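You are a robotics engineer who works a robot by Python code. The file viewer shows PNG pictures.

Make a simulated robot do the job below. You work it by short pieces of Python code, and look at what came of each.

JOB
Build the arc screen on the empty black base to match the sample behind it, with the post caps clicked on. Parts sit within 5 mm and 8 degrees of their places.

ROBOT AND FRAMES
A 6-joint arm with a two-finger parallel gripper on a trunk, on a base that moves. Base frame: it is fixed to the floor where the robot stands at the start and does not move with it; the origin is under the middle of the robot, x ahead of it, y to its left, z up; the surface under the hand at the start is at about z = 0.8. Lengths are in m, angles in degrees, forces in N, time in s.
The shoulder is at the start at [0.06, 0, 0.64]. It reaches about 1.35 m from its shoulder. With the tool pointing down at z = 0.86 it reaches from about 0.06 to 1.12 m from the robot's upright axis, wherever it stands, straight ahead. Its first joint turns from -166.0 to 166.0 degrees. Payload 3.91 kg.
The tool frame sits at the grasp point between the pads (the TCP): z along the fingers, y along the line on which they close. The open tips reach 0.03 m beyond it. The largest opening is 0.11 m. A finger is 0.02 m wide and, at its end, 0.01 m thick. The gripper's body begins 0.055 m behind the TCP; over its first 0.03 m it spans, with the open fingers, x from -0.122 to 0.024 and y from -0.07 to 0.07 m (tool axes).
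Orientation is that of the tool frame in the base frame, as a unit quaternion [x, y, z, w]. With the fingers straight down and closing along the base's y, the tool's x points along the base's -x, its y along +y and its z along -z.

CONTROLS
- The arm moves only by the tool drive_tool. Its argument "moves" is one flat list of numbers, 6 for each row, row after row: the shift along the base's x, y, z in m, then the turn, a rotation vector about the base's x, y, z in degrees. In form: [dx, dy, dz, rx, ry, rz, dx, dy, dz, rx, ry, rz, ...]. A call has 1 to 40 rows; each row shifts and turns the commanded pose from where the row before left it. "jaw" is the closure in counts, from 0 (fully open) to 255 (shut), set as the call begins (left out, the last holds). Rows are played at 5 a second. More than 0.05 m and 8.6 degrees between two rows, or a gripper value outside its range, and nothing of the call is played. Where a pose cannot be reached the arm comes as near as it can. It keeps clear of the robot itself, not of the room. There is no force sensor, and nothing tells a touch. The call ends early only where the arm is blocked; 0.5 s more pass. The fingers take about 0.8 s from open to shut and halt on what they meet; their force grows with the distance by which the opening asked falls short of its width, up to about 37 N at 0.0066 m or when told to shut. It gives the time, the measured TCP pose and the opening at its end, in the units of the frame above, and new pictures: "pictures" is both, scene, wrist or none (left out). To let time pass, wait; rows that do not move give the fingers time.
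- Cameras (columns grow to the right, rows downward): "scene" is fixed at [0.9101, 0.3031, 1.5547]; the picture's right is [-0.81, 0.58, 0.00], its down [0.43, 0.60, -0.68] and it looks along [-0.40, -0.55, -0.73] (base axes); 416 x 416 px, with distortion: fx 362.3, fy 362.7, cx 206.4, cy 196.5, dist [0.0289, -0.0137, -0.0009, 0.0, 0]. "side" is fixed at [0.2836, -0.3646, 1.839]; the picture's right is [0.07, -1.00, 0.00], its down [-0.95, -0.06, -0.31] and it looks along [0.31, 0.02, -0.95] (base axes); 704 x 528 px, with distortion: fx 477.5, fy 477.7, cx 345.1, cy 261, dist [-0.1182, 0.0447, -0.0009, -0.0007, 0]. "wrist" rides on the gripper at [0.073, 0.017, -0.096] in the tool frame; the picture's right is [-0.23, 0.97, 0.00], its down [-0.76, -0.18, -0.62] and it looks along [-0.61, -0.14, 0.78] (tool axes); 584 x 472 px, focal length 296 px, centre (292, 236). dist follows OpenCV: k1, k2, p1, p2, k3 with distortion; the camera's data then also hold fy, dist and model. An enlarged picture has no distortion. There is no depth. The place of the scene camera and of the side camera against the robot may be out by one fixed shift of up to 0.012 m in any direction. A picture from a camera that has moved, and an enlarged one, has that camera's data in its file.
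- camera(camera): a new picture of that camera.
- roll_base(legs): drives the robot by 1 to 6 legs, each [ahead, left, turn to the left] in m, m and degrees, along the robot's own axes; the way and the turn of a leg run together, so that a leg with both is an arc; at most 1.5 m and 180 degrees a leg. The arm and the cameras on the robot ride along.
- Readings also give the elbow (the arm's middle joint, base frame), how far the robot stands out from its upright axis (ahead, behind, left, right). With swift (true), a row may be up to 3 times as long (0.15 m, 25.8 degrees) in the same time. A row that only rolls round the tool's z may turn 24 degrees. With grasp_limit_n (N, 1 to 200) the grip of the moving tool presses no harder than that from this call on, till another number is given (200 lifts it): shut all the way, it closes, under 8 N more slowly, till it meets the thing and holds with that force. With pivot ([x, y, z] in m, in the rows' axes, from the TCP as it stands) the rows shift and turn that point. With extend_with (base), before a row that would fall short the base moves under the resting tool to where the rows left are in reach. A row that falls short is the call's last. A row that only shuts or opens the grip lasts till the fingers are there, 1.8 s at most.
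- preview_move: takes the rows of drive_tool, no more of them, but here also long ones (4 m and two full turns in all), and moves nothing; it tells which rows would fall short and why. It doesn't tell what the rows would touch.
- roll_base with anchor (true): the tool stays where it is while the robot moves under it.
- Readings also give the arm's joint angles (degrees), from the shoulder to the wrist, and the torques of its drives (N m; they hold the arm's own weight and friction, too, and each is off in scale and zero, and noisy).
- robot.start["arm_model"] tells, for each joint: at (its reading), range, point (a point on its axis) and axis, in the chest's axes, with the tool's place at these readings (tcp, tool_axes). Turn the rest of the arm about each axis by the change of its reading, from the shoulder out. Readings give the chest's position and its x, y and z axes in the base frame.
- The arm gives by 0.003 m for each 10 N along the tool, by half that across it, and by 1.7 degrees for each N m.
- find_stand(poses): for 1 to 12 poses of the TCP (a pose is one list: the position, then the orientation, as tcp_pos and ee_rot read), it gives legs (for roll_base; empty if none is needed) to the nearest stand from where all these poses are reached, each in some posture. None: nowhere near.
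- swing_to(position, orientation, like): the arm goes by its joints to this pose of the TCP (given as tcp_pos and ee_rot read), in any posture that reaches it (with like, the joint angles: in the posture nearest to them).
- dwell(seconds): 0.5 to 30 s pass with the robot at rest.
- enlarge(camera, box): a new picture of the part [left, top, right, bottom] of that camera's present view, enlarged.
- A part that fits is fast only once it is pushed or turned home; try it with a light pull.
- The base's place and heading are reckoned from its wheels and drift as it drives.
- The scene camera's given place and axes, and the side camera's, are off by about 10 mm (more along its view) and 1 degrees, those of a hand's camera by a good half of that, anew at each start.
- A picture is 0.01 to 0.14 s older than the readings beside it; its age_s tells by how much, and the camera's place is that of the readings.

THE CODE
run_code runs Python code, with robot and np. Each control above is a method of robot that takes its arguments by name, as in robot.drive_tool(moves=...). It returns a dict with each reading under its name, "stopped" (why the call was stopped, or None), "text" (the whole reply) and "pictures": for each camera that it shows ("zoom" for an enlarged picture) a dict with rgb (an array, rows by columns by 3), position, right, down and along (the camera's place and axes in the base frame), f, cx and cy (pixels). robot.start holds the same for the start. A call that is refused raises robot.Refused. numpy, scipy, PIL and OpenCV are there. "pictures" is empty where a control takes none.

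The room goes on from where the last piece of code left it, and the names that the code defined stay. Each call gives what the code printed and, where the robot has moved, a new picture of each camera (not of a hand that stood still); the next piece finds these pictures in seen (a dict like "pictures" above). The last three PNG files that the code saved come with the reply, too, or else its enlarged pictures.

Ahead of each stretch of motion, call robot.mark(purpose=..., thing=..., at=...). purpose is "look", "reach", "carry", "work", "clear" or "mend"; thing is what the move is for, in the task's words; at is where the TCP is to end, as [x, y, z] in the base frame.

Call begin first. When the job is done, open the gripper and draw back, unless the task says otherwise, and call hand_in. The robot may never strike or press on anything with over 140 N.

Request:
begin()

```text
The code runs in /workdir/runs/start0.
time_s: 0.0
tcp_pos: [0.5891, -0.0692, 1.0958]
ee_rot: [0.0, 1.0, 0.0, -0.001]
opening: 0.1102
joint angles: [7.5, -5.8, 0.0, 93.4, 0.0, 92.3, -7.5]
joint torques: [-0.11, -16.38, -0.89, -18.6, 0.12, -0.29, -0.17]
elbow: [0.0425, 0.0028, 1.2328]
robot x, y, heading: [-0.0019, 0.0025, 0.1]
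stands out: [0.714, 0.305, 0.305, 0.305]
chest position: [0.0622, -0.0012, 0.639]
chest axes: [[1.0, 0.0, -0.0025], [0.0, 1.0, 0.0002], [0.0025, -0.0002, 1.0]]
at 0 s; pictures: scene, wrist, side
```

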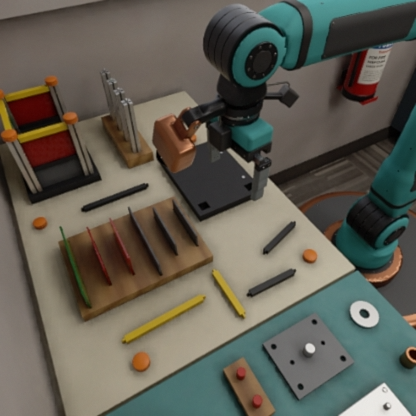

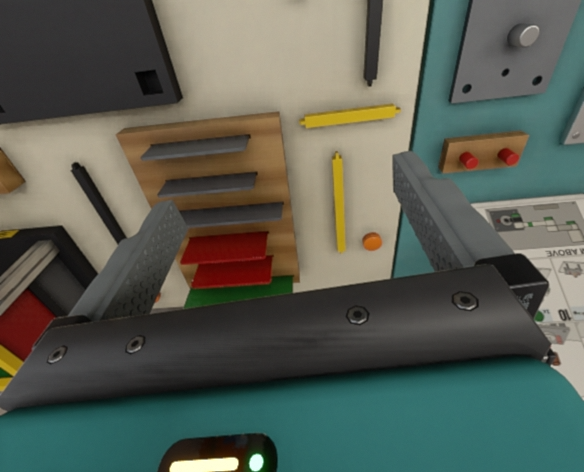

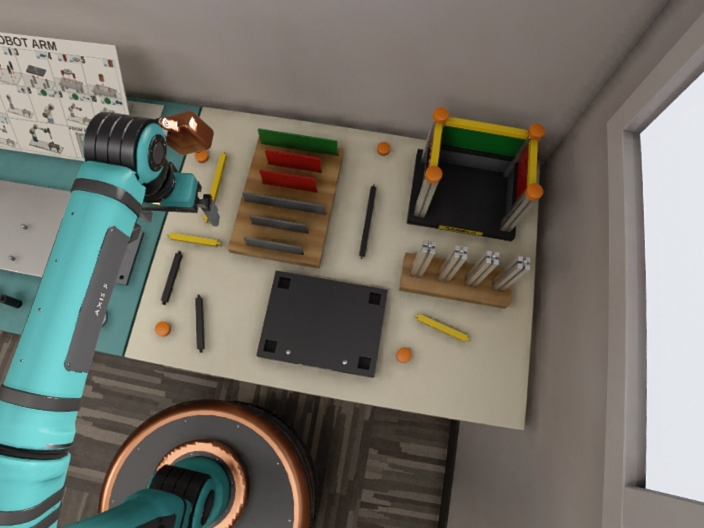

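```python
import numpy as np, cv2
from PIL import Image
print(robot.start.keys())
print(robot.start['arm_model'])
for k,p in robot.start['pictures'].items():
    print(k,{a:b for a,b in p.items() if a!='rgb'})
def zoom(cam,box,name):
    r=robot.enlarge(camera=cam,box=box)
    p=r['pictures']['zoom']
    Image.fromarray(p['rgb']).save(name)
    print(name,p['rgb'].shape,{a:b for a,b in p.items() if a!='rgb'})
    return p
z1=zoom('side',[395,95,555,255],'z1.png')
z2=zoom('scene',[0,65,140,205],'z2.png')
z3=zoom('side',[245,255,405,395],'z3.png')
```

```text
dict_keys(['stopped', 'text', 'time_s', 'tcp_pos', 'ee_rot', 'opening', 'joint angles', 'joint torques', 'elbow', 'robot x, y, heading', 'stands out', 'chest position', 'chest axes', 'pictures', 'arm_model'])
{'at': [7.5, -5.78, 0.0, 93.42, 0.01, 92.28, -7.49], 'range': [[-164.0, 164.0], [-84.0, 118.0], [0.0, 0.0], [2.0, 147.0], [-164.0, 164.0], [-115.0, 115.0], [-172.0, 172.0]], 'point': [[-0.0012, 0.0001, -0.1493], [-0.0016, 0.0001, 0.0007], [-0.0198, 0.0025, 0.1776], [-0.0167, 0.002, 0.5951], [0.1547, -0.0205, 0.6489], [0.5233, -0.069, 0.6652], [0.5236, -0.069, 0.5952]], 'axis': [[0.0025, -0.0002, -1.0], [0.1305, 0.9915, 0.0001], [0.0, 0.0, 0.0], [0.1305, 0.9915, 0.0001], [0.9905, -0.1304, 0.0438], [0.1305, 0.9915, 0.0003], [0.004, -0.0002, -1.0]], 'slides': [False, False, False, False, False, False, False], 'tcp': [0.5241, -0.0691, 0.4602], 'tool_axes': [[-1.0, 0.0001, -0.004], [0.0001, 1.0, -0.0002], [0.004, -0.0002, -1.0]]}
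scene {'position': array([0.9101, 0.3031, 1.5547]), 'right': array([-0.8137,  0.5813,  0.    ]), 'down': array([ 0.4264,  0.5968, -0.6797]), 'along': array([-0.3951, -0.5531, -0.7335]), 'f': 362.3, 'cx': 206.4, 'cy': 196.5, 'fy': 362.7, 'dist': array([ 0.0289, -0.0137, -0.0009,  0.    ,  0.    ]), 'model': 'radial', 'age_s': 0.11}
wrist {'position': array([ 0.5166, -0.0527,  1.1921]), 'right': array([2.276e-01, 9.737e-01, 6.000e-04]), 'down': array([ 0.762 , -0.1785,  0.6225]), 'along': array([ 0.6063, -0.1413, -0.7826]), 'f': 296.0, 'cx': 292.0, 'cy': 236.0, 'age_s': 0.049}
side {'position': array([ 0.2836, -0.3646,  1.839 ]), 'right': array([ 0.0665, -0.9978,  0.    ]), 'down': array([-0.948 , -0.0632, -0.3119]), 'along': array([ 0.3112,  0.0208, -0.9501]), 'f': 477.5, 'cx': 345.1, 'cy': 261.0, 'fy': 477.7, 'dist': array([-0.1182,  0.0447, -0.0009, -0.0007,  0.    ]), 'model': 'radial', 'age_s': 0.102}
z1.png (525, 704, 3) {'position': array([ 0.2836, -0.3646,  1.839 ]), 'right': array([ 0.0665, -0.9978,  0.    ]), 'down': array([-0.948 , -0.0632, -0.3119]), 'along': array([ 0.3112,  0.0208, -0.9501]), 'f': 1512.2, 'cx': -71.7, 'cy': 543.7, 'age_s': 0.102}
z2.png (416, 416, 3) {'position': array([0.9101, 0.3031, 1.5547]), 'right': array([-0.8137,  0.5813,  0.    ]), 'down': array([ 0.4264,  0.5968, -0.6797]), 'along': array([-0.3951, -0.5531, -0.7335]), 'f': 1083.2, 'cx': 612.9, 'cy': 390.5, 'age_s': 0.11}
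z3.png (525, 704, 3) {'position': array([ 0.2836, -0.3646,  1.839 ]), 'right': array([ 0.0665, -0.9978,  0.    ]), 'down': array([-0.948 , -0.0632, -0.3119]), 'along': array([ 0.3112,  0.0208, -0.9501]), 'f': 1765.5, 'cx': 427.6, 'cy': 22.1, 'age_s': 0.102}
at 0 s; pictures: z1.png, z2.png, z3.png
```

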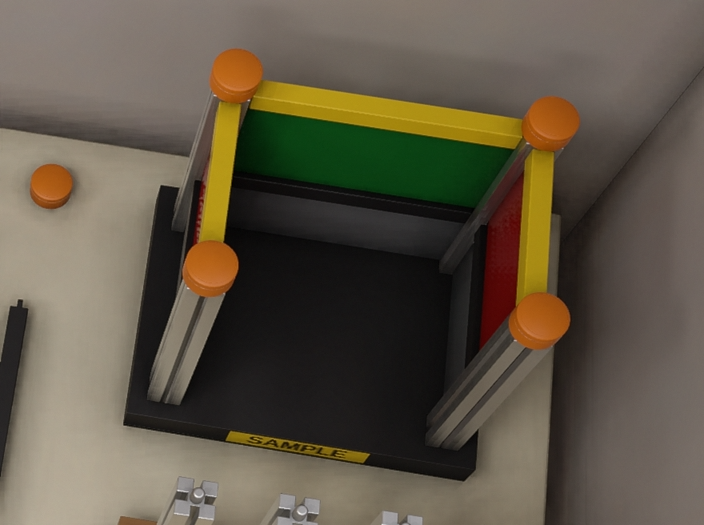

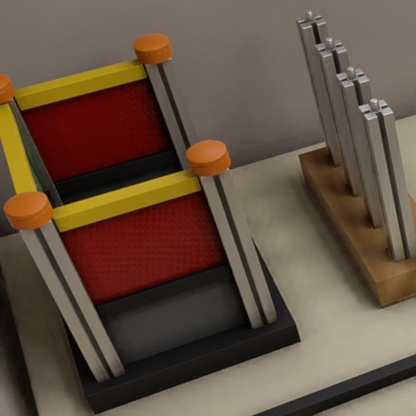

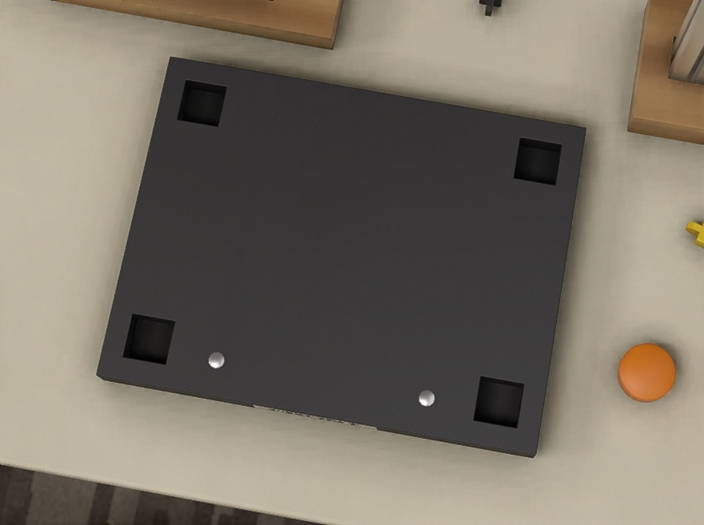

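```python
z4=zoom('side',[220,115,380,275],'z4.png')
z5=zoom('side',[390,225,550,375],'z5.png')
z6=zoom('side',[135,215,255,365],'z6.png')
```

```text
z4.png (525, 704, 3) {'position': array([ 0.2836, -0.3646,  1.839 ]), 'right': array([ 0.0665, -0.9978,  0.    ]), 'down': array([-0.948 , -0.0632, -0.3119]), 'along': array([ 0.3112,  0.0208, -0.9501]), 'f': 1541.3, 'cx': 500.3, 'cy': 479.1, 'age_s': 0.102}
z5.png (525, 704, 3) {'position': array([ 0.2836, -0.3646,  1.839 ]), 'right': array([ 0.0665, -0.9978,  0.    ]), 'down': array([-0.948 , -0.0632, -0.3119]), 'along': array([ 0.3112,  0.0208, -0.9501]), 'f': 1626.2, 'cx': -83.9, 'cy': 125.0, 'age_s': 0.102}
z6.png (525, 704, 3) {'position': array([ 0.2836, -0.3646,  1.839 ]), 'right': array([ 0.0665, -0.9978,  0.    ]), 'down': array([-0.948 , -0.0632, -0.3119]), 'along': array([ 0.3112,  0.0208, -0.9501]), 'f': 1629.0, 'cx': 874.4, 'cy': 160.0, 'age_s': 0.102}
at 0 s; pictures: z4.png, z5.png, z6.png
```

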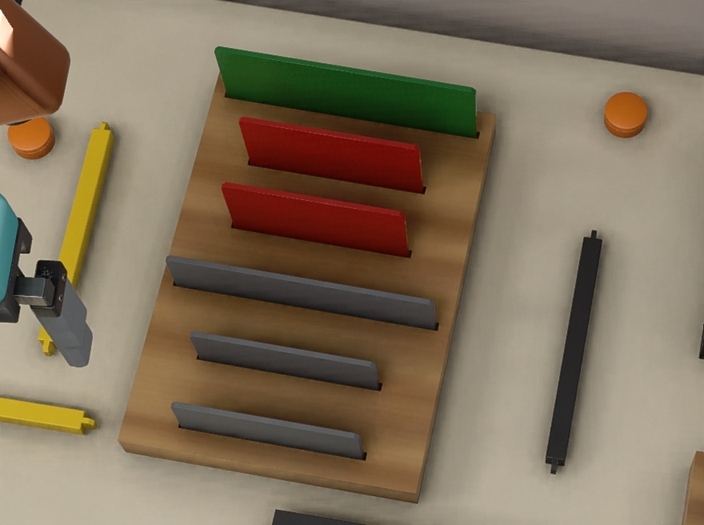

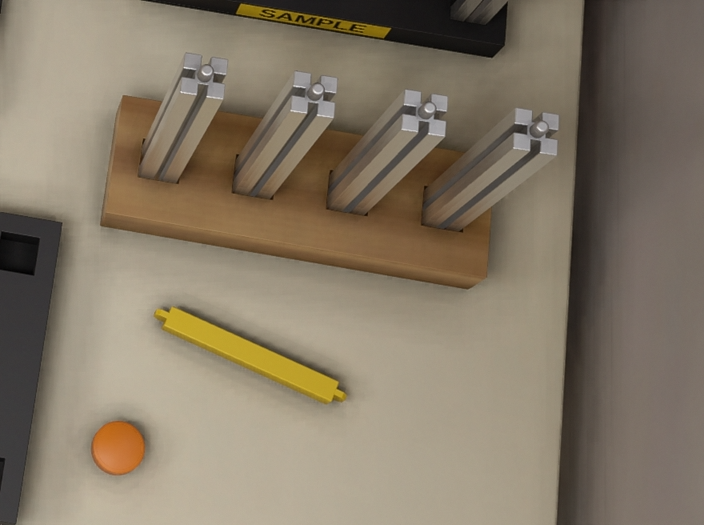

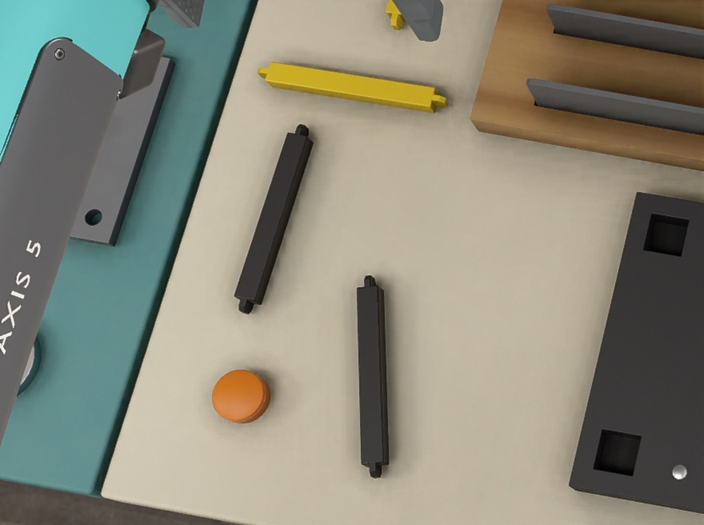

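```python
z7=zoom('scene',[50,175,220,330],'z7.png')
z8=zoom('scene',[85,60,175,175],'z8.png')
z9=zoom('scene',[190,210,330,330],'z9.png')
```

```text
z7.png (416, 416, 3) {'position': array([0.9101, 0.3031, 1.5547]), 'right': array([-0.8137,  0.5813,  0.    ]), 'down': array([ 0.4264,  0.5968, -0.6797]), 'along': array([-0.3951, -0.5531, -0.7335]), 'f': 890.7, 'cx': 382.5, 'cy': 70.9, 'age_s': 0.11}
z8.png (416, 416, 3) {'position': array([0.9101, 0.3031, 1.5547]), 'right': array([-0.8137,  0.5813,  0.    ]), 'down': array([ 0.4264,  0.5968, -0.6797]), 'along': array([-0.3951, -0.5531, -0.7335]), 'f': 1318.7, 'cx': 485.0, 'cy': 493.7, 'age_s': 0.11}
z9.png (416, 416, 3) {'position': array([0.9101, 0.3031, 1.5547]), 'right': array([-0.8137,  0.5813,  0.    ]), 'down': array([ 0.4264,  0.5968, -0.6797]), 'along': array([-0.3951, -0.5531, -0.7335]), 'f': 1079.3, 'cx': 48.9, 'cy': -10.3, 'age_s': 0.11}
at 0 s; pictures: z7.png, z8.png, z9.png
```

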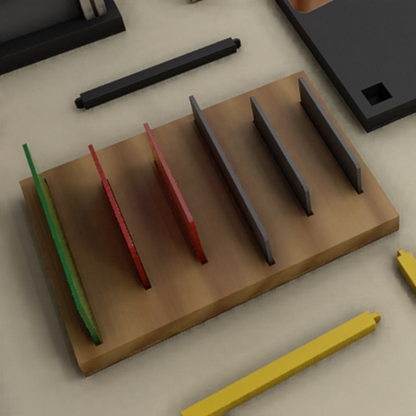

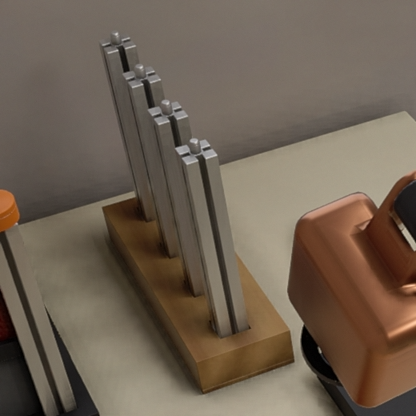

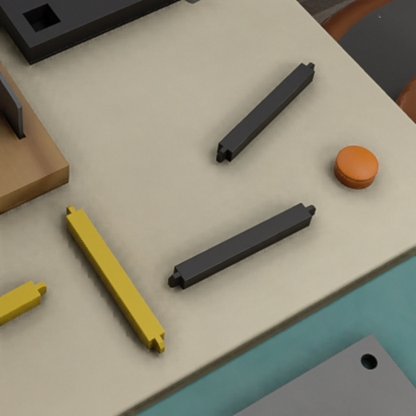

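```python
a1=zoom('side',[400,165,480,245],'a1.png')
a2=zoom('side',[405,230,485,290],'a2.png')
a3=zoom('scene',[0,125,70,205],'a3.png')
```

```text
a1.png (525, 704, 3) {'position': array([ 0.2836, -0.3646,  1.839 ]), 'right': array([ 0.0665, -0.9978,  0.    ]), 'down': array([-0.948 , -0.0632, -0.3119]), 'along': array([ 0.3112,  0.0208, -0.9501]), 'f': 3084.3, 'cx': -267.6, 'cy': 628.1, 'age_s': 0.102}
a2.png (525, 704, 3) {'position': array([ 0.2836, -0.3646,  1.839 ]), 'right': array([ 0.0665, -0.9978,  0.    ]), 'down': array([-0.948 , -0.0632, -0.3119]), 'along': array([ 0.3112,  0.0208, -0.9501]), 'f': 4128.4, 'cx': -519.4, 'cy': 270.8, 'age_s': 0.102}
a3.png (416, 416, 3) {'position': array([0.9101, 0.3031, 1.5547]), 'right': array([-0.8137,  0.5813,  0.    ]), 'down': array([ 0.4264,  0.5968, -0.6797]), 'along': array([-0.3951, -0.5531, -0.7335]), 'f': 1895.6, 'cx': 1098.7, 'cy': 371.4, 'age_s': 0.11}
at 0 s; pictures: a1.png, a2.png, a3.png
```

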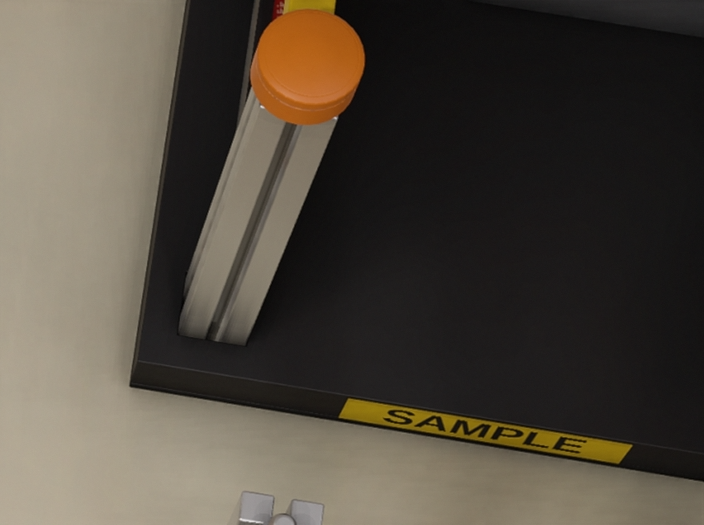

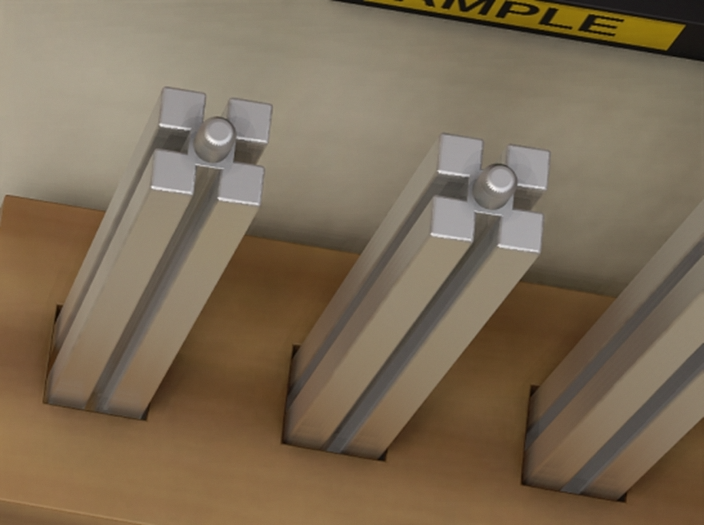

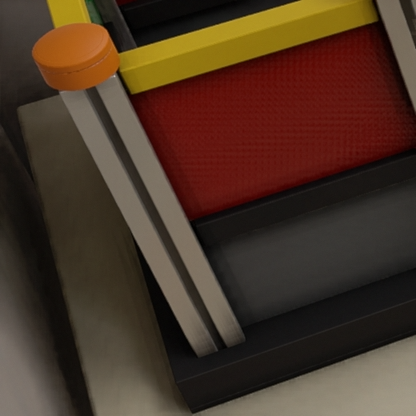

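```python
b1=zoom('side',[250,330,340,390],'b1.png')
b2=zoom('side',[265,265,305,300],'b2.png')
b3=zoom('side',[405,300,480,355],'b3.png')
```

```text
b1.png (525, 704, 3) {'position': array([ 0.2836, -0.3646,  1.839 ]), 'right': array([ 0.0665, -0.9978,  0.    ]), 'down': array([-0.948 , -0.0632, -0.3119]), 'along': array([ 0.3112,  0.0208, -0.9501]), 'f': 3683.6, 'cx': 743.2, 'cy': -508.9, 'age_s': 0.102}
b2.png (525, 704, 3) {'position': array([ 0.2836, -0.3646,  1.839 ]), 'right': array([ 0.0665, -0.9978,  0.    ]), 'down': array([-0.948 , -0.0632, -0.3119]), 'along': array([ 0.3112,  0.0208, -0.9501]), 'f': 6838.1, 'cx': 1215.3, 'cy': -46.8, 'age_s': 0.102}
b3.png (525, 704, 3) {'position': array([ 0.2836, -0.3646,  1.839 ]), 'right': array([ 0.0665, -0.9978,  0.    ]), 'down': array([-0.948 , -0.0632, -0.3119]), 'along': array([ 0.3112,  0.0208, -0.9501]), 'f': 4373.2, 'cx': -550.2, 'cy': -353.7, 'age_s': 0.102}
at 0 s; pictures: b1.png, b2.png, b3.png
```

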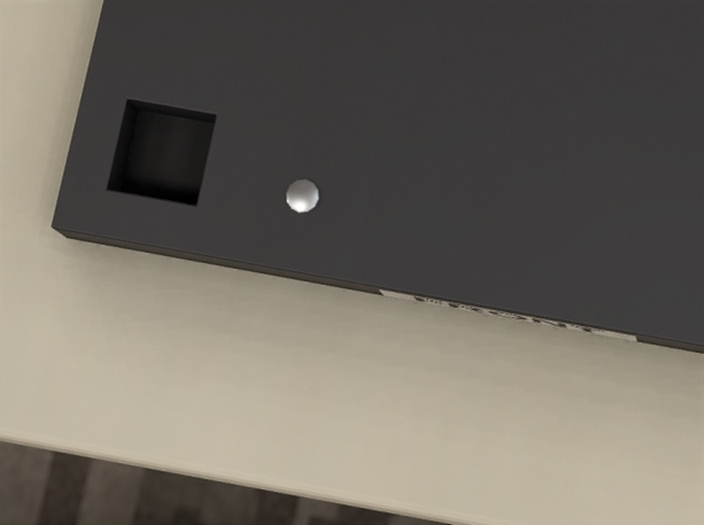

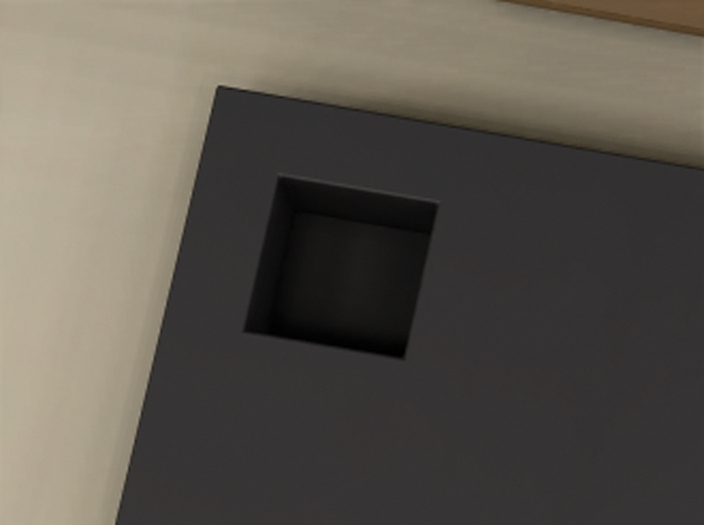

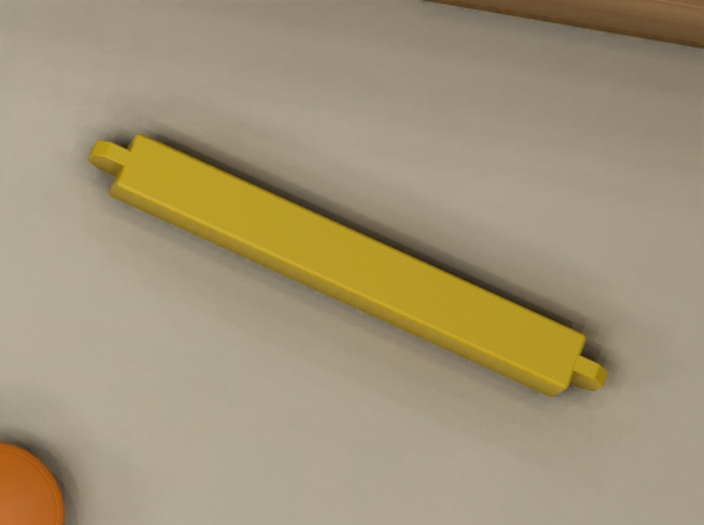

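```python
c1=zoom('wrist',[290,60,410,170],'c1.png')
c2=zoom('wrist',[110,100,310,300],'c2.png')
c3=zoom('scene',[200,260,260,325],'c3.png')
```

```text
c1.png (472, 584, 3) {'position': array([ 0.5166, -0.0527,  1.1921]), 'right': array([2.276e-01, 9.737e-01, 6.000e-04]), 'down': array([ 0.762 , -0.1785,  0.6225]), 'along': array([ 0.6063, -0.1413, -0.7826]), 'f': 1270.0, 'cx': 43.1, 'cy': 755.2, 'age_s': 0.049}
c2.png (472, 584, 3) {'position': array([ 0.5166, -0.0527,  1.1921]), 'right': array([2.276e-01, 9.737e-01, 6.000e-04]), 'down': array([ 0.762 , -0.1785,  0.6225]), 'along': array([ 0.6063, -0.1413, -0.7826]), 'f': 698.5, 'cx': 485.5, 'cy': 321.0, 'age_s': 0.049}
c3.png (416, 416, 3) {'position': array([0.9101, 0.3031, 1.5547]), 'right': array([-0.8137,  0.5813,  0.    ]), 'down': array([ 0.4264,  0.5968, -0.6797]), 'along': array([-0.3951, -0.5531, -0.7335]), 'f': 2333.0, 'cx': 56.1, 'cy': -408.5, 'age_s': 0.11}
at 0 s; pictures: c1.png, c2.png, c3.png
```

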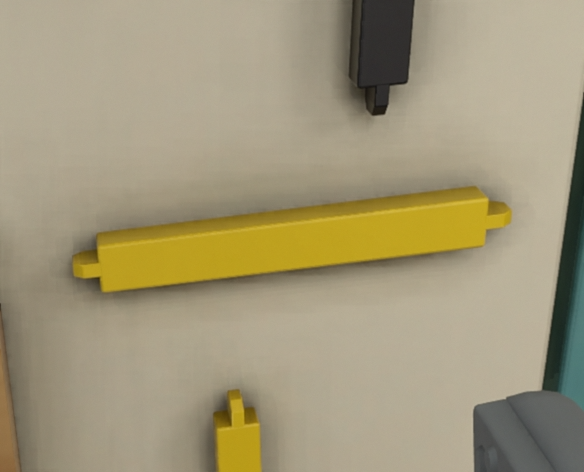

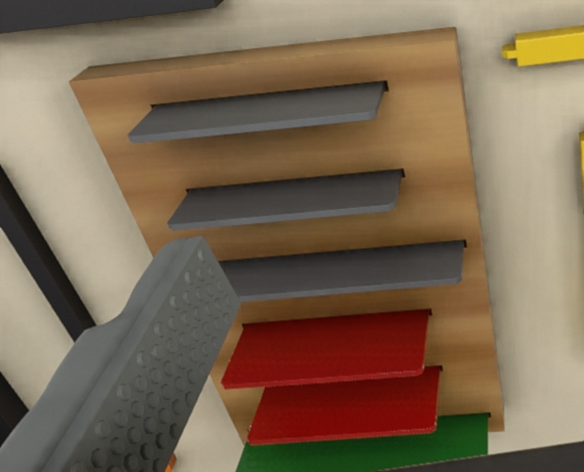

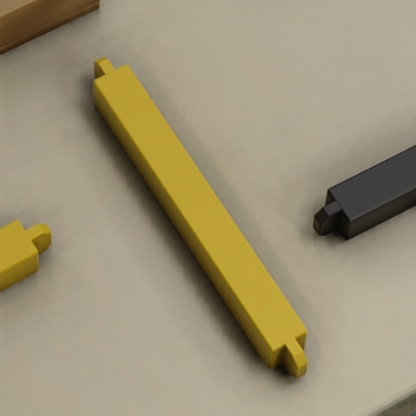

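```python
from scipy.spatial.transform import Rotation as Rot
from scipy.optimize import least_squares
np.set_printoptions(precision=4,suppress=True,linewidth=160)
def camR(p):
    M=np.stack([p['right'],p['down'],p['along']],1).astype(float)
    U,_,Vt=np.linalg.svd(M); return U@Vt
def ray(p,u,v):
    if 'dist' in p:
        K=np.array([[p['f'],0,p['cx']],[0,p['fy'],p['cy']],[0,0,1]])
        n=cv2.undistortPoints(np.array([[[u,v]]],float),K,np.array(p['dist']))[0,0]
    else: n=np.array([(u-p['cx'])/p['f'],(v-p['cy'])/p['f']])
    d=camR(p)@np.array([n[0],n[1],1]); return np.array(p['position'],float),d/np.linalg.norm(d)
def hit(p,u,v,z):
    o,d=ray(p,u,v); return o+d*(z-o[2])/d[2]
def tri(*obs):
    A=np.zeros((3,3));b=np.zeros(3);rs=[]
    for p,u,v in obs:
        o,d=ray(p,u,v);M=np.eye(3)-np.outer(d,d);A+=M;b+=M@o;rs.append((M,o))
    X=np.linalg.solve(A,b); return X,[round(float(np.linalg.norm(M@(X-o))),4) for M,o in rs]
print('cap near', tri((z6,239,394),(z9,357,162)))
print('base corner FL', tri((z3,170,57),(z7,366,119)))
print('rack corner', tri((z4,119,440),(z7,399,217),(c2,456,28)))
print('post1 pin', tri((a2,217,130),(z8,194,141)))
print('post2 pin', tri((a2,498,177),(z8,166,103)))
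print('sample cap', tri((z1,210,264),(z2,208,153)))
print('sample cap', tri((z1,236,72),(z2,27,205)))
print('sample cap', tri((z1,540,318),(z2,152,44)))
for n,(u,v) in dict(FL=(202,103),FR=(538,161),NL=(149,339),NR=(499,402)).items(): print(n,hit(z3,u,v,0.82))
```

```text
cap near (array([0.4316, 0.0474, 0.8276]), [0.0056, 0.0056])
base corner FL (array([ 0.5788, -0.1915,  0.8389]), [0.0007, 0.0007])
rack corner (array([ 0.6179, -0.0819,  0.8324]), [0.0072, 0.0045, 0.0098])
post1 pin (array([ 0.5931, -0.5001,  1.0261]), [0.0023, 0.0023])
post2 pin (array([ 0.5866, -0.5588,  1.0262]), [0.0023, 0.0023])
sample cap (array([ 0.7414, -0.5063,  1.0269]), [0.0037, 0.0037])
sample cap (array([ 0.8823, -0.5226,  1.0246]), [0.0055, 0.0055])
sample cap (array([ 0.7186, -0.7027,  1.0277]), [0.0044, 0.0044])
FL [ 0.5575 -0.211   0.82  ]
FR [ 0.5353 -0.4133  0.82  ]
NL [ 0.4158 -0.1956  0.82  ]
NR [ 0.3937 -0.3978  0.82  ]
at 0 s; pictures: none, as the robot has not moved
```

```python
import time,pickle
SZ={'side':(704,528),'scene':(416,416),'wrist':(584,472)}
P0=robot.start['pictures']
def mosaic(cam,box,k=6.0,st=None):
    W,H=SZ[cam]; tw,th=W/k,H/k
    l,t,r,b=box
    nx=max(1,int(np.ceil((r-l-tw)/(tw*0.85)))+1); ny=max(1,int(np.ceil((b-t-th)/(th*0.85)))+1)
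    xs=np.linspace(l,max(l,r-tw),nx); ys=np.linspace(t,max(t,b-th),ny)
    tiles=[]
    for y in ys:
        for x in xs:
            x0=int(np.clip(round(x),0,W-int(tw))); y0=int(np.clip(round(y),0,H-int(th)))
            rr=robot.enlarge(camera=cam,box=[x0,y0,x0+int(tw),y0+int(th)]); tiles.append(rr['pictures']['zoom'])
    F=P0[cam]['f']*k
    ext=np.array([[-p['cx']/p['f'],-p['cy']/p['f'],(p['rgb'].shape[1]-p['cx'])/p['f'],(p['rgb'].shape[0]-p['cy'])/p['f']] for p in tiles])*F
    x0,y0=np.floor(ext[:,:2].min(0)); x1,y1=np.ceil(ext[:,2:].max(0))
    Wm,Hm=int(x1-x0),int(y1-y0)
    acc=np.zeros((Hm,Wm,3),np.float32); ws=np.zeros((Hm,Wm),np.float32)
    for p in tiles:
        s=F/p['f']; h,w=p['rgb'].shape[:2]
        # pixel-centre convention: continuous coordinate = index+0.5
        M=np.array([[s,0,(0.5-p['cx'])*s-x0-0.5],[0,s,(0.5-p['cy'])*s-y0-0.5]])
        wt=np.minimum.outer(np.minimum(np.arange(h),np.arange(h)[::-1]),np.minimum(np.arange(w),np.arange(w)[::-1])).astype(np.float32)+0.01
        ww=cv2.warpAffine(wt,M,(Wm,Hm))
        acc+=cv2.warpAffine(p['rgb'].astype(np.float32),M,(Wm,Hm),flags=cv2.INTER_CUBIC,borderMode=cv2.BORDER_REPLICATE)*ww[...,None]; ws+=ww
    img=np.clip(acc/np.maximum(ws,1e-6)[...,None],0,255).astype(np.uint8)
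    q={a:tiles[0][a] for a in ('position','right','down','along')}
    q.update(rgb=img,f=F,cx=-x0-0.5,cy=-y0-0.5,cam=cam,st=st)
    return q
ST={k:robot.start[k] for k in ('tcp_pos','ee_rot','opening')}
t=time.time()
S0=mosaic('side',[115,95,555,400]); print(time.time()-t,S0['rgb'].shape)
Image.fromarray(S0['rgb']).resize((S0['rgb'].shape[1]//2,S0['rgb'].shape[0]//2)).save('m1.png')
```

```text
36.692564964294434 (1898, 2744, 3)
at 0 s; pictures: m1.png
```

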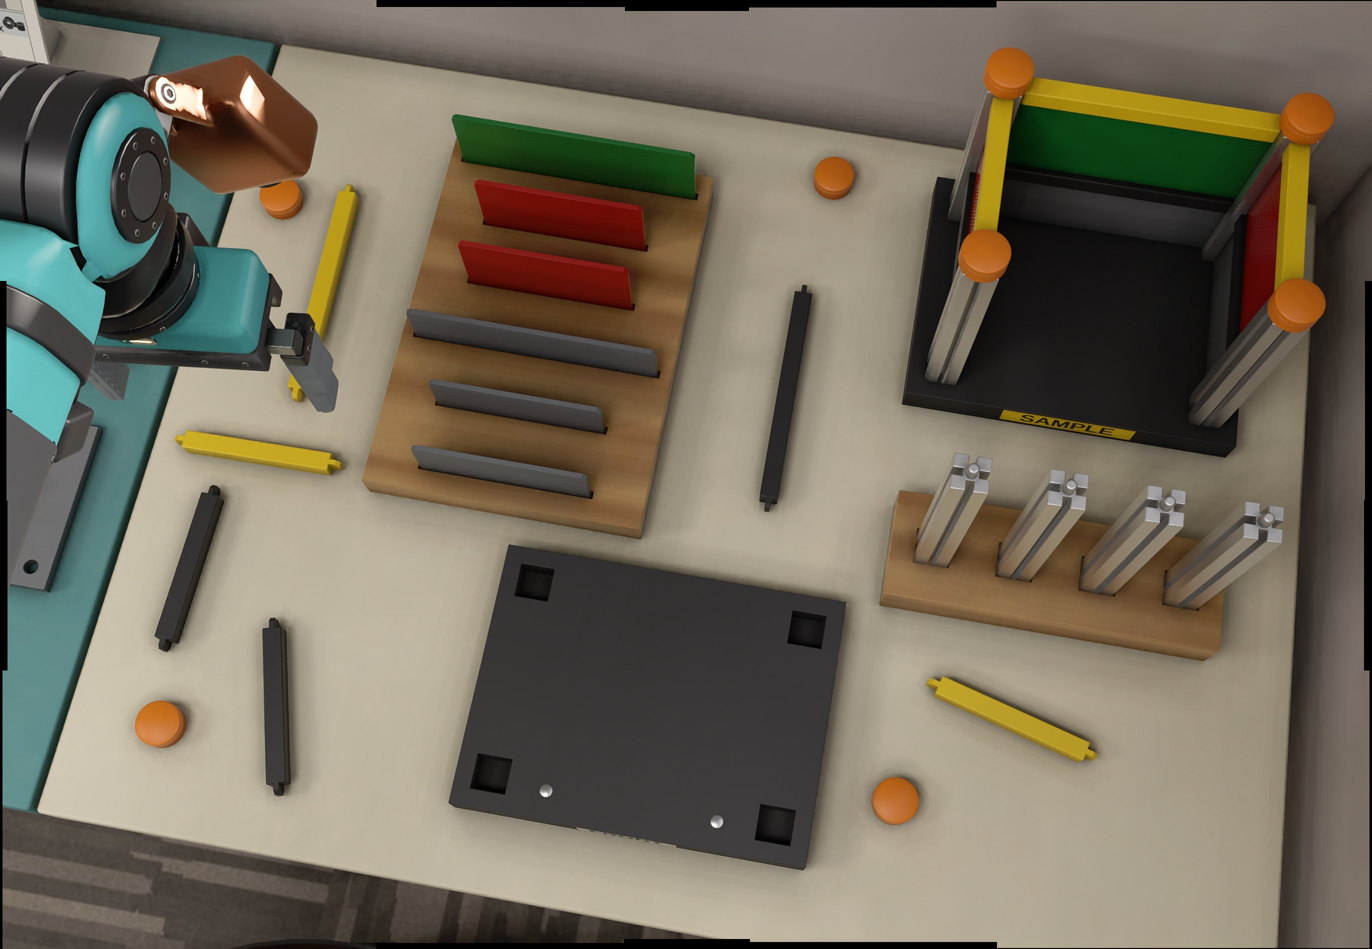

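```python
t=time.time()
C0=mosaic('scene',[0,62,330,380]); print(time.time()-t,C0['rgb'].shape)
Image.fromarray(C0['rgb']).resize((C0['rgb'].shape[1]*2//3,C0['rgb'].shape[0]*2//3)).save('m2.png')
```

```text
34.85982632637024 (1901, 1971, 3)
at 0 s; pictures: m2.png
```

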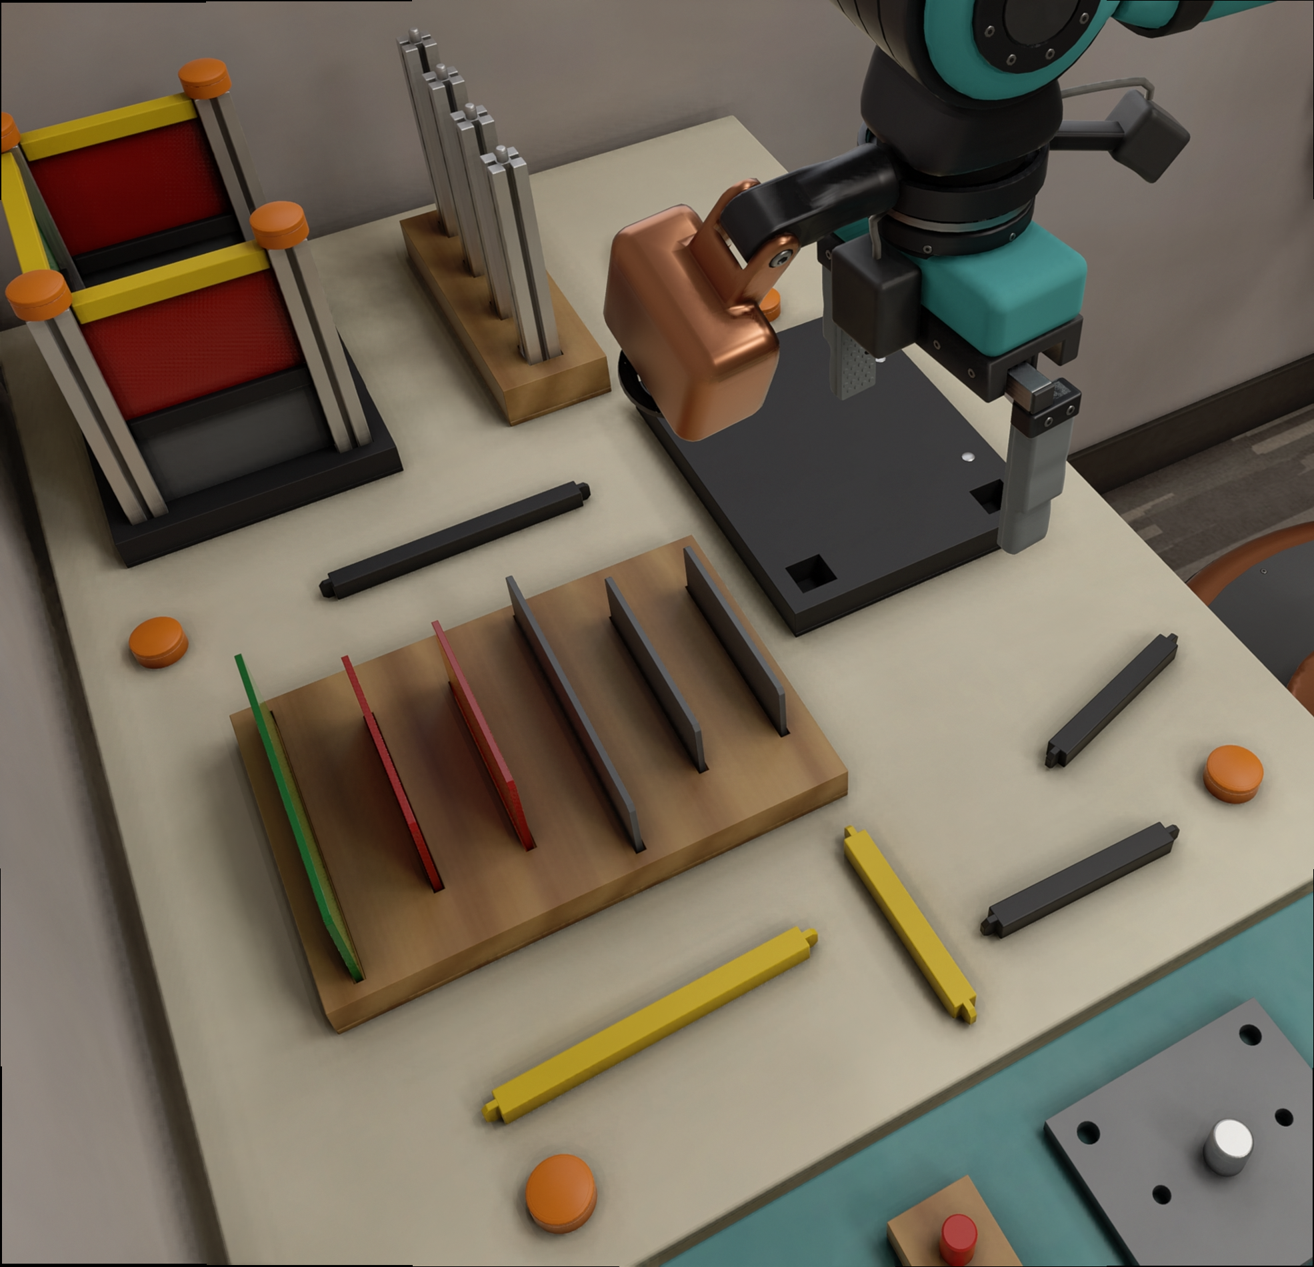

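```python
t=time.time()
W0=mosaic('wrist',[0,0,560,320],k=4,st=ST); print(time.time()-t,W0['rgb'].shape)
Image.fromarray(W0['rgb']).resize((W0['rgb'].shape[1]*2//3,W0['rgb'].shape[0]*2//3)).save('m3.png')
pickle.dump((S0,C0,W0),open('m0.pkl','wb'))
```

```text
19.554171085357666 (1282, 2242, 3)
at 0 s; pictures: m3.png
```

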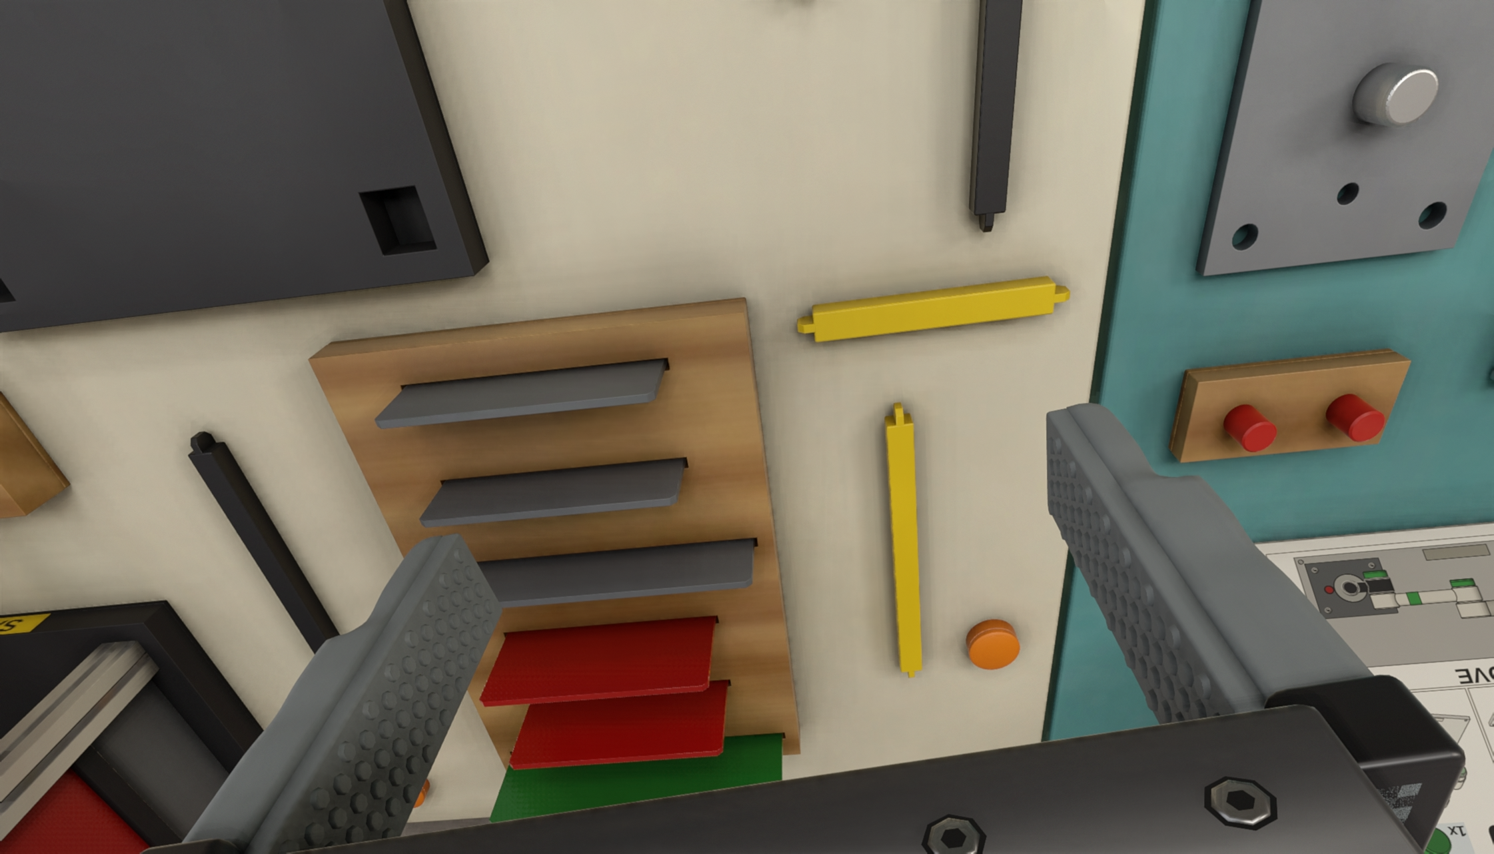

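```python
CAL={'side':np.zeros(6),'scene':np.zeros(6),'wrist':np.zeros(6)}
def pose(p,cal=None):
    d=(cal or CAL)[p['cam']]; R=camR(p)
    return np.array(p['position'],float)+R@d[3:], R@Rot.from_rotvec(d[:3]).as_matrix()
def proj(p,X,cal=None):
    o,R=pose(p,cal); Y=(np.asarray(X,float)-o)@R
    return np.stack([p['f']*Y[...,0]/Y[...,2]+p['cx'],p['f']*Y[...,1]/Y[...,2]+p['cy']],-1)
def ray(p,u,v):
    o,R=pose(p); d=R@np.array([(u-p['cx'])/p['f'],(v-p['cy'])/p['f'],1]); return o,d/np.linalg.norm(d)
s=lambda u,v:(S0,u*2+.5,v*2+.5)
c=lambda u,v:(C0,u*1.5+.25,v*1.5+.25)
w=lambda u,v:(W0,u*1.5+.25,v*1.5+.25)
PT={
'bFLt':[s(509,545),c(796,614),w(474,275)],
'bFLb':[c(797,636),w(489,264)],
'sFL1':[s(520,564),c(801,593),w(436,249)],
'sFL2':[s(554,569),c(786,567),w(381,255)],
'sFL3':[s(548,601),c(821,555),w(359,192)],
'sFL4':[s(514,596),c(837,580),w(415,186)],
'riv':[s(546,790),c(968,456)],
'prNL':[s(363,481),c(848,772),w(746,302)],
'prNR':[s(641,527),c(692,535),w(310,357)],
'prFR':[s(713,176),c(230,716)],
'prFL':[c(333,1016),w(800,754)],
'pin1':[s(973,468),c(502,150)],'pin2':[s(1071,486),c(470,107)],'pin3':[s(1169,502),c(441,67)],'pin4':[s(1268,519),c(414,32)],
'qNL':[s(881,591),c(607,357)],'qFL':[s(899,491),c(508,390),w(25,516)],'qFLb':[c(511,424),w(69,486)],
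'capA':[s(159,722),c(1234,768)],'capB':[c(561,1186),w(993,648)],'capC':[s(834,174),c(158,636)],
'sc1':[s(985,252),c(278,216)],'sc2':[s(1009,68),c(38,287)],'sc3':[s(1300,302),c(204,72)],
}
groups=[['bFLt','sFL1','sFL2','sFL3','sFL4'],['prNL','prNR','prFR','prFL'],['pin1','pin2','pin3','pin4'],['qNL','qFL'],['bFLb','qFLb'],['capA','capB','capC'],['sc1','sc2','sc3']]
def toolpt(st,x): return np.array(st['tcp_pos'])+Rot.from_quat(st['ee_rot']).apply(x)
FING=[(toolpt(ST,[0.009,0.0551,0.03]),w(1048,414)),(toolpt(ST,[-0.009,0.0551,0.03]),w(1047,508)),(toolpt(ST,[0.009,-0.0551,0.03]),w(459,535)),(toolpt(ST,[-0.009,-0.0551,0.03]),w(503,603)),
      (toolpt(ST,[0.009,-0.0551,0.03]),c(876,389)),(toolpt(ST,[-0.009,-0.0551,0.03]),c(843,401)),(toolpt(ST,[0,0.063,0.03]),c(1027,548)),(toolpt(ST,[0,-0.063,0.03]),s(333,397))]
names=list(PT); X0=np.array([tri(*PT[n])[0] for n in names])
def unp(x): return {'side':x[:6],'scene':x[6:12],'wrist':x[12:18]},dict(zip(names,x[18:].reshape(-1,3)))
def res(x):
    cal,X=unp(x); r=[]
    for n in names:
        for p,u,v in PT[n]: r+=list((proj(p,X[n],cal)-[u,v])/2)
    for g in groups:
        z=np.array([X[n][2] for n in g]); r+=list((z-z.mean())/0.0005)
    for Y,(p,u,v) in FING: r+=list((proj(p,Y,cal)-[u,v])/(12 if p is W0 else 6))
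    for k,sc in (('side',1),('scene',1),('wrist',.55)): r+=list(cal[k][:3]/(0.017*sc))+list(cal[k][3:]/(0.011*sc))
    return np.array(r)
o=least_squares(res,np.r_[np.zeros(18),X0.ravel()],loss='soft_l1',x_scale=0.001)
cal,X=unp(o.x)
for k in cal: print(k,np.degrees(cal[k][:3]),cal[k][3:])
for n in names: print(n,X[n],[np.round(proj(p,X[n],cal)-[u,v],1).tolist() for p,u,v in PT[n]])
for Y,(p,u,v) in FING: print(p['cam'],proj(p,Y,cal)-[u,v])
CAL.update({k:v.copy() for k,v in cal.items()})
```

```text
side [-0.4069  0.3475  0.1032] [0.0043 0.0002 0.0107]
scene [ 0.0702 -0.5371  0.1749] [0.0002 0.007  0.0431]
wrist [-0.1508 -0.1098 -0.3448] [ 0.0062  0.0003 -0.006 ]
bFLt [ 0.5778 -0.2027  0.8216] [[-0.4, -1.3], [-0.3, -0.3], [-0.3, -0.8]]
bFLb [ 0.5785 -0.2022  0.8005] [[-1.4, 0.1], [0.2, -0.9]]
sFL1 [ 0.5643 -0.2138  0.8218] [[4.0, -2.0], [3.7, 0.1], [0.5, -0.5]]
sFL2 [ 0.5611 -0.2383  0.8219] [[2.1, 0.5], [-0.5, 0.3], [1.5, -0.7]]
sFL3 [ 0.5368 -0.235   0.8216] [[-1.6, 0.7], [-2.2, -1.1], [0.0, 0.1]]
sFL4 [ 0.5399 -0.2106  0.8216] [[0.3, -1.9], [0.8, -0.9], [0.1, -0.4]]
riv [ 0.402  -0.2479  0.8238] [[0.4, -0.3], [0.7, 0.1]]
prNL [ 0.6195 -0.0885  0.8212] [[-2.1, 0.8], [2.3, 0.5], [-3.5, 10.8]]
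prNR [ 0.5955 -0.2976  0.8213] [[-2.1, 5.2], [-0.6, 1.4], [-1.5, 3.2]]
prFR [ 0.894  -0.3328  0.8215] [[1.0, 0.3], [0.4, 1.4]]
prFL [ 0.9168 -0.1233  0.8213] [[-1.7, -1.5], [3.8, -3.3]]
pin1 [ 0.5927 -0.5111  1.0011] [[-0.3, 1.0], [-1.5, 0.4]]
pin2 [ 0.5854 -0.5712  1.001 ] [[0.2, -0.3], [0.5, 0.1]]
pin3 [ 0.5788 -0.6308  1.0011] [[0.2, 0.0], [0.2, 0.7]]
pin4 [ 0.572  -0.6905  1.0008] [[-0.2, -0.5], [0.3, -1.8]]
qNL [ 0.5568 -0.4748  0.834 ] [[0.1, -0.1], [0.2, -0.0]]
qFL [ 0.6333 -0.4855  0.834 ] [[-0.8, 0.1], [-3.2, -0.1], [-0.4, -1.0]]
qFLb [ 0.6342 -0.4868  0.8003] [[1.0, 0.2], [-0.3, 1.0]]
capA [0.4334 0.0333 0.8106] [[0.2, 0.7], [-0.4, 1.0]]
capB [0.8617 0.0131 0.8103] [[0.5, -0.6], [0.6, 1.9]]
capC [ 0.9091 -0.4297  0.8105] [[0.4, -0.2], [0.4, 0.5]]
sc1 [ 0.7392 -0.517   1.0061] [[0.7, -0.4], [1.0, 1.4]]
sc2 [ 0.8783 -0.5321  1.006 ] [[0.2, -0.0], [0.1, 0.3]]
sc3 [ 0.7168 -0.7167  1.0058] [[-0.6, 0.2], [-0.7, -2.5]]
wrist [-5.9271  0.1329]
wrist [-1.6376 -7.987 ]
wrist [ 8.1971 -1.6364]
wrist [2.702  4.4719]
scene [-0.6655 -2.4521]
scene [2.4022 2.1623]
scene [-1.6304 -3.3806]
side [-2.0503 -1.4106]
at 0 s; pictures: none, as the robot has not moved
```

```python
print('sockets')
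for pts in ([(520,564),(554,569),(548,601),(514,596)],[(791,610),(826,615),(823,648),(787,643)],[(476,754),(512,759),(506,794),(470,789)],[(759,804),(796,809),(792,845),(755,839)],[(509,545),(846,602),(805,866),(449,802)]):
    Q=np.array([hit(*s(*p),0.8217) for p in pts]); print(Q.mean(0),np.linalg.norm(Q-np.roll(Q,1,0),axis=1))
print('panels')
pan={'g1':[(s(413,447),c(782,695)),(s(587,475),c(687,547))],
'g2':[(s(430,381),c(697,730)),(s(602,408),c(609,578))],
'gL':[(s(408,311),c(631,806)),(s(656,351),c(510,577))],
'r1':[(s(460,242),c(511,782)),(s(629,269),c(436,622))],
'r2':[(s(476,182),c(412,823)),(s(643,208),c(345,657))],
'G':[(s(453,116),c(323,910)),(s(694,154),c(238,655))]}
for k,v in pan.items():
    A,ea=tri(*v[0]);B,eb=tri(*v[1]); print(k,A,B,ea,eb,np.linalg.norm(A-B))
print('rails')
rails={'k1':[(272,628),(276,783)],'k2':[(211,496),(167,638)],'kL':[(803,292),(768,497)],'y1':[(186,438),(330,459)],'y2':[(943,684),(1089,749)],'yL':[(346,193),(294,385)]}
for k,v in rails.items():
    A=hit(*s(*v[0]),0.813);B=hit(*s(*v[1]),0.813); print(k,(A+B)/2,np.linalg.norm(A-B),np.degrees(np.arctan2(*(B-A)[[1,0]])))
print('capD',hit(*s(896,799),0.8105))
print('wall foot',[hit(dict(P0['side'],cam='side'),u,v,0) for u,v in((458,430),(447,525))])
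print('table',[hit(*s(*p),0.8) for p in((1278,945),(1302,450),(38,810),(283,46),(960,150))])
def crop(p,X,half=150,sc=3,name=None,segs=(),pts=(),gain=1):
    u,v=proj(p,X) if len(X)==3 else X
    hw,hh=(half,half) if np.isscalar(half) else half
    M=np.array([[sc,0,(hw-u)*sc],[0,sc,(hh-v)*sc]],float)
    im=cv2.warpAffine(p['rgb'],M,(int(2*hw*sc),int(2*hh*sc)),flags=cv2.INTER_CUBIC)
    if gain!=1: im=(255*(im/255.)**(1/gain)).astype(np.uint8)
    T=lambda q:tuple(int(round(t*16)) for t in (M@[q[0],q[1],1]))
    o,R=pose(p)
    for sg in segs:
        A,B=sg[0],sg[1]
        if min((A-o)@R[:,2],(B-o)@R[:,2])<0.02: continue
        cv2.line(im,T(proj(p,A)),T(proj(p,B)),sg[2] if len(sg)>2 else (0,255,255),1,cv2.LINE_AA,4)
    for q in pts: cv2.circle(im,T(q if len(q)==2 else proj(p,q)),32,(255,0,255),-1,cv2.LINE_AA,4)
    if name: Image.fromarray(im).save(name)
    return im
im=np.hstack([crop(S0,X['pin1'],60,6),crop(C0,X['pin1'],60,6)]); Image.fromarray(im).save('t1.png')
im=np.hstack([crop(C0,[0.86,0.013,0.805],80,4),crop(C0,[0.878,-0.532,1.0],80,4)]); Image.fromarray(im).save('t2.png')
im=np.hstack([crop(C0,[0.70,0.06,0.805],80,4),crop(W0,[0.67,-0.035,0.805],80,4)]); Image.fromarray(im).save('t3.png')
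```

```text
sockets
[ 0.5503 -0.224   0.8217] [0.0243 0.0252 0.0243 0.025 ]
[ 0.5284 -0.4235  0.8217] [0.0246 0.0255 0.0245 0.026 ]
[ 0.4108 -0.2082  0.8217] [0.0244 0.0256 0.0244 0.0254]
[ 0.389  -0.408   0.8217] [0.024  0.0258 0.0246 0.0257]
[ 0.4698 -0.3162  0.8217] [0.1889 0.2496 0.1893 0.2498]
panels
g1 [ 0.6353 -0.1321  0.8594] [ 0.6206 -0.2588  0.8613] [0.0001, 0.0001] [0.001, 0.001] 0.12759408275519085
g2 [ 0.6871 -0.1385  0.8608] [ 0.6724 -0.2649  0.8614] [0.0003, 0.0003] [0.0013, 0.0013] 0.12725013904675034
gL [ 0.7414 -0.1159  0.8626] [ 0.7204 -0.3007  0.8611] [0.0007, 0.0007] [0.001, 0.001] 0.18601303123233215
r1 [ 0.7897 -0.1522  0.8834] [ 0.7758 -0.2773  0.8807] [0.0005, 0.0005] [0.0011, 0.0011] 0.12588903186663575
r2 [ 0.8412 -0.1587  0.8835] [ 0.8277 -0.2839  0.8801] [0.0013, 0.0013] [0.0005, 0.0005] 0.1259316585733118
G [ 0.8959 -0.136   0.8865] [ 0.8758 -0.319   0.8813] [0.0024, 0.0024] [0.0002, 0.0002] 0.18418123361559047
rails
k1 [ 0.4511 -0.0469  0.813 ] 0.112180056243954 -169.5594839898495
k2 [0.5488 0.0311 0.813 ] 0.11023764901276405 173.09670970302673
kL [ 0.7152 -0.3999  0.813 ] 0.17209728737223773 173.80773293491856
y1 [ 0.6433 -0.0043  0.813 ] 0.11139723061418529 -95.00564640356937
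y2 [ 0.4762 -0.5754  0.813 ] 0.11148311375945182 -111.05402710256526
yL [ 0.7804 -0.0316  0.813 ] 0.168634023438468 174.52226217220954
capD [ 0.4128 -0.492   0.8105]
wall foot [array([ 0.2584, -0.7891,  0.    ]), array([-0.0512, -0.7487,  0.    ])]
table [array([ 0.3314, -0.7588,  0.8   ]), array([ 0.6985, -0.7978,  0.8   ]), array([0.3679, 0.1114, 0.8   ]), array([1.0072, 0.0372, 0.8   ]), array([ 0.9447, -0.5328,  0.8   ])]
at 0 s; pictures: t1.png, t2.png, t3.png
```

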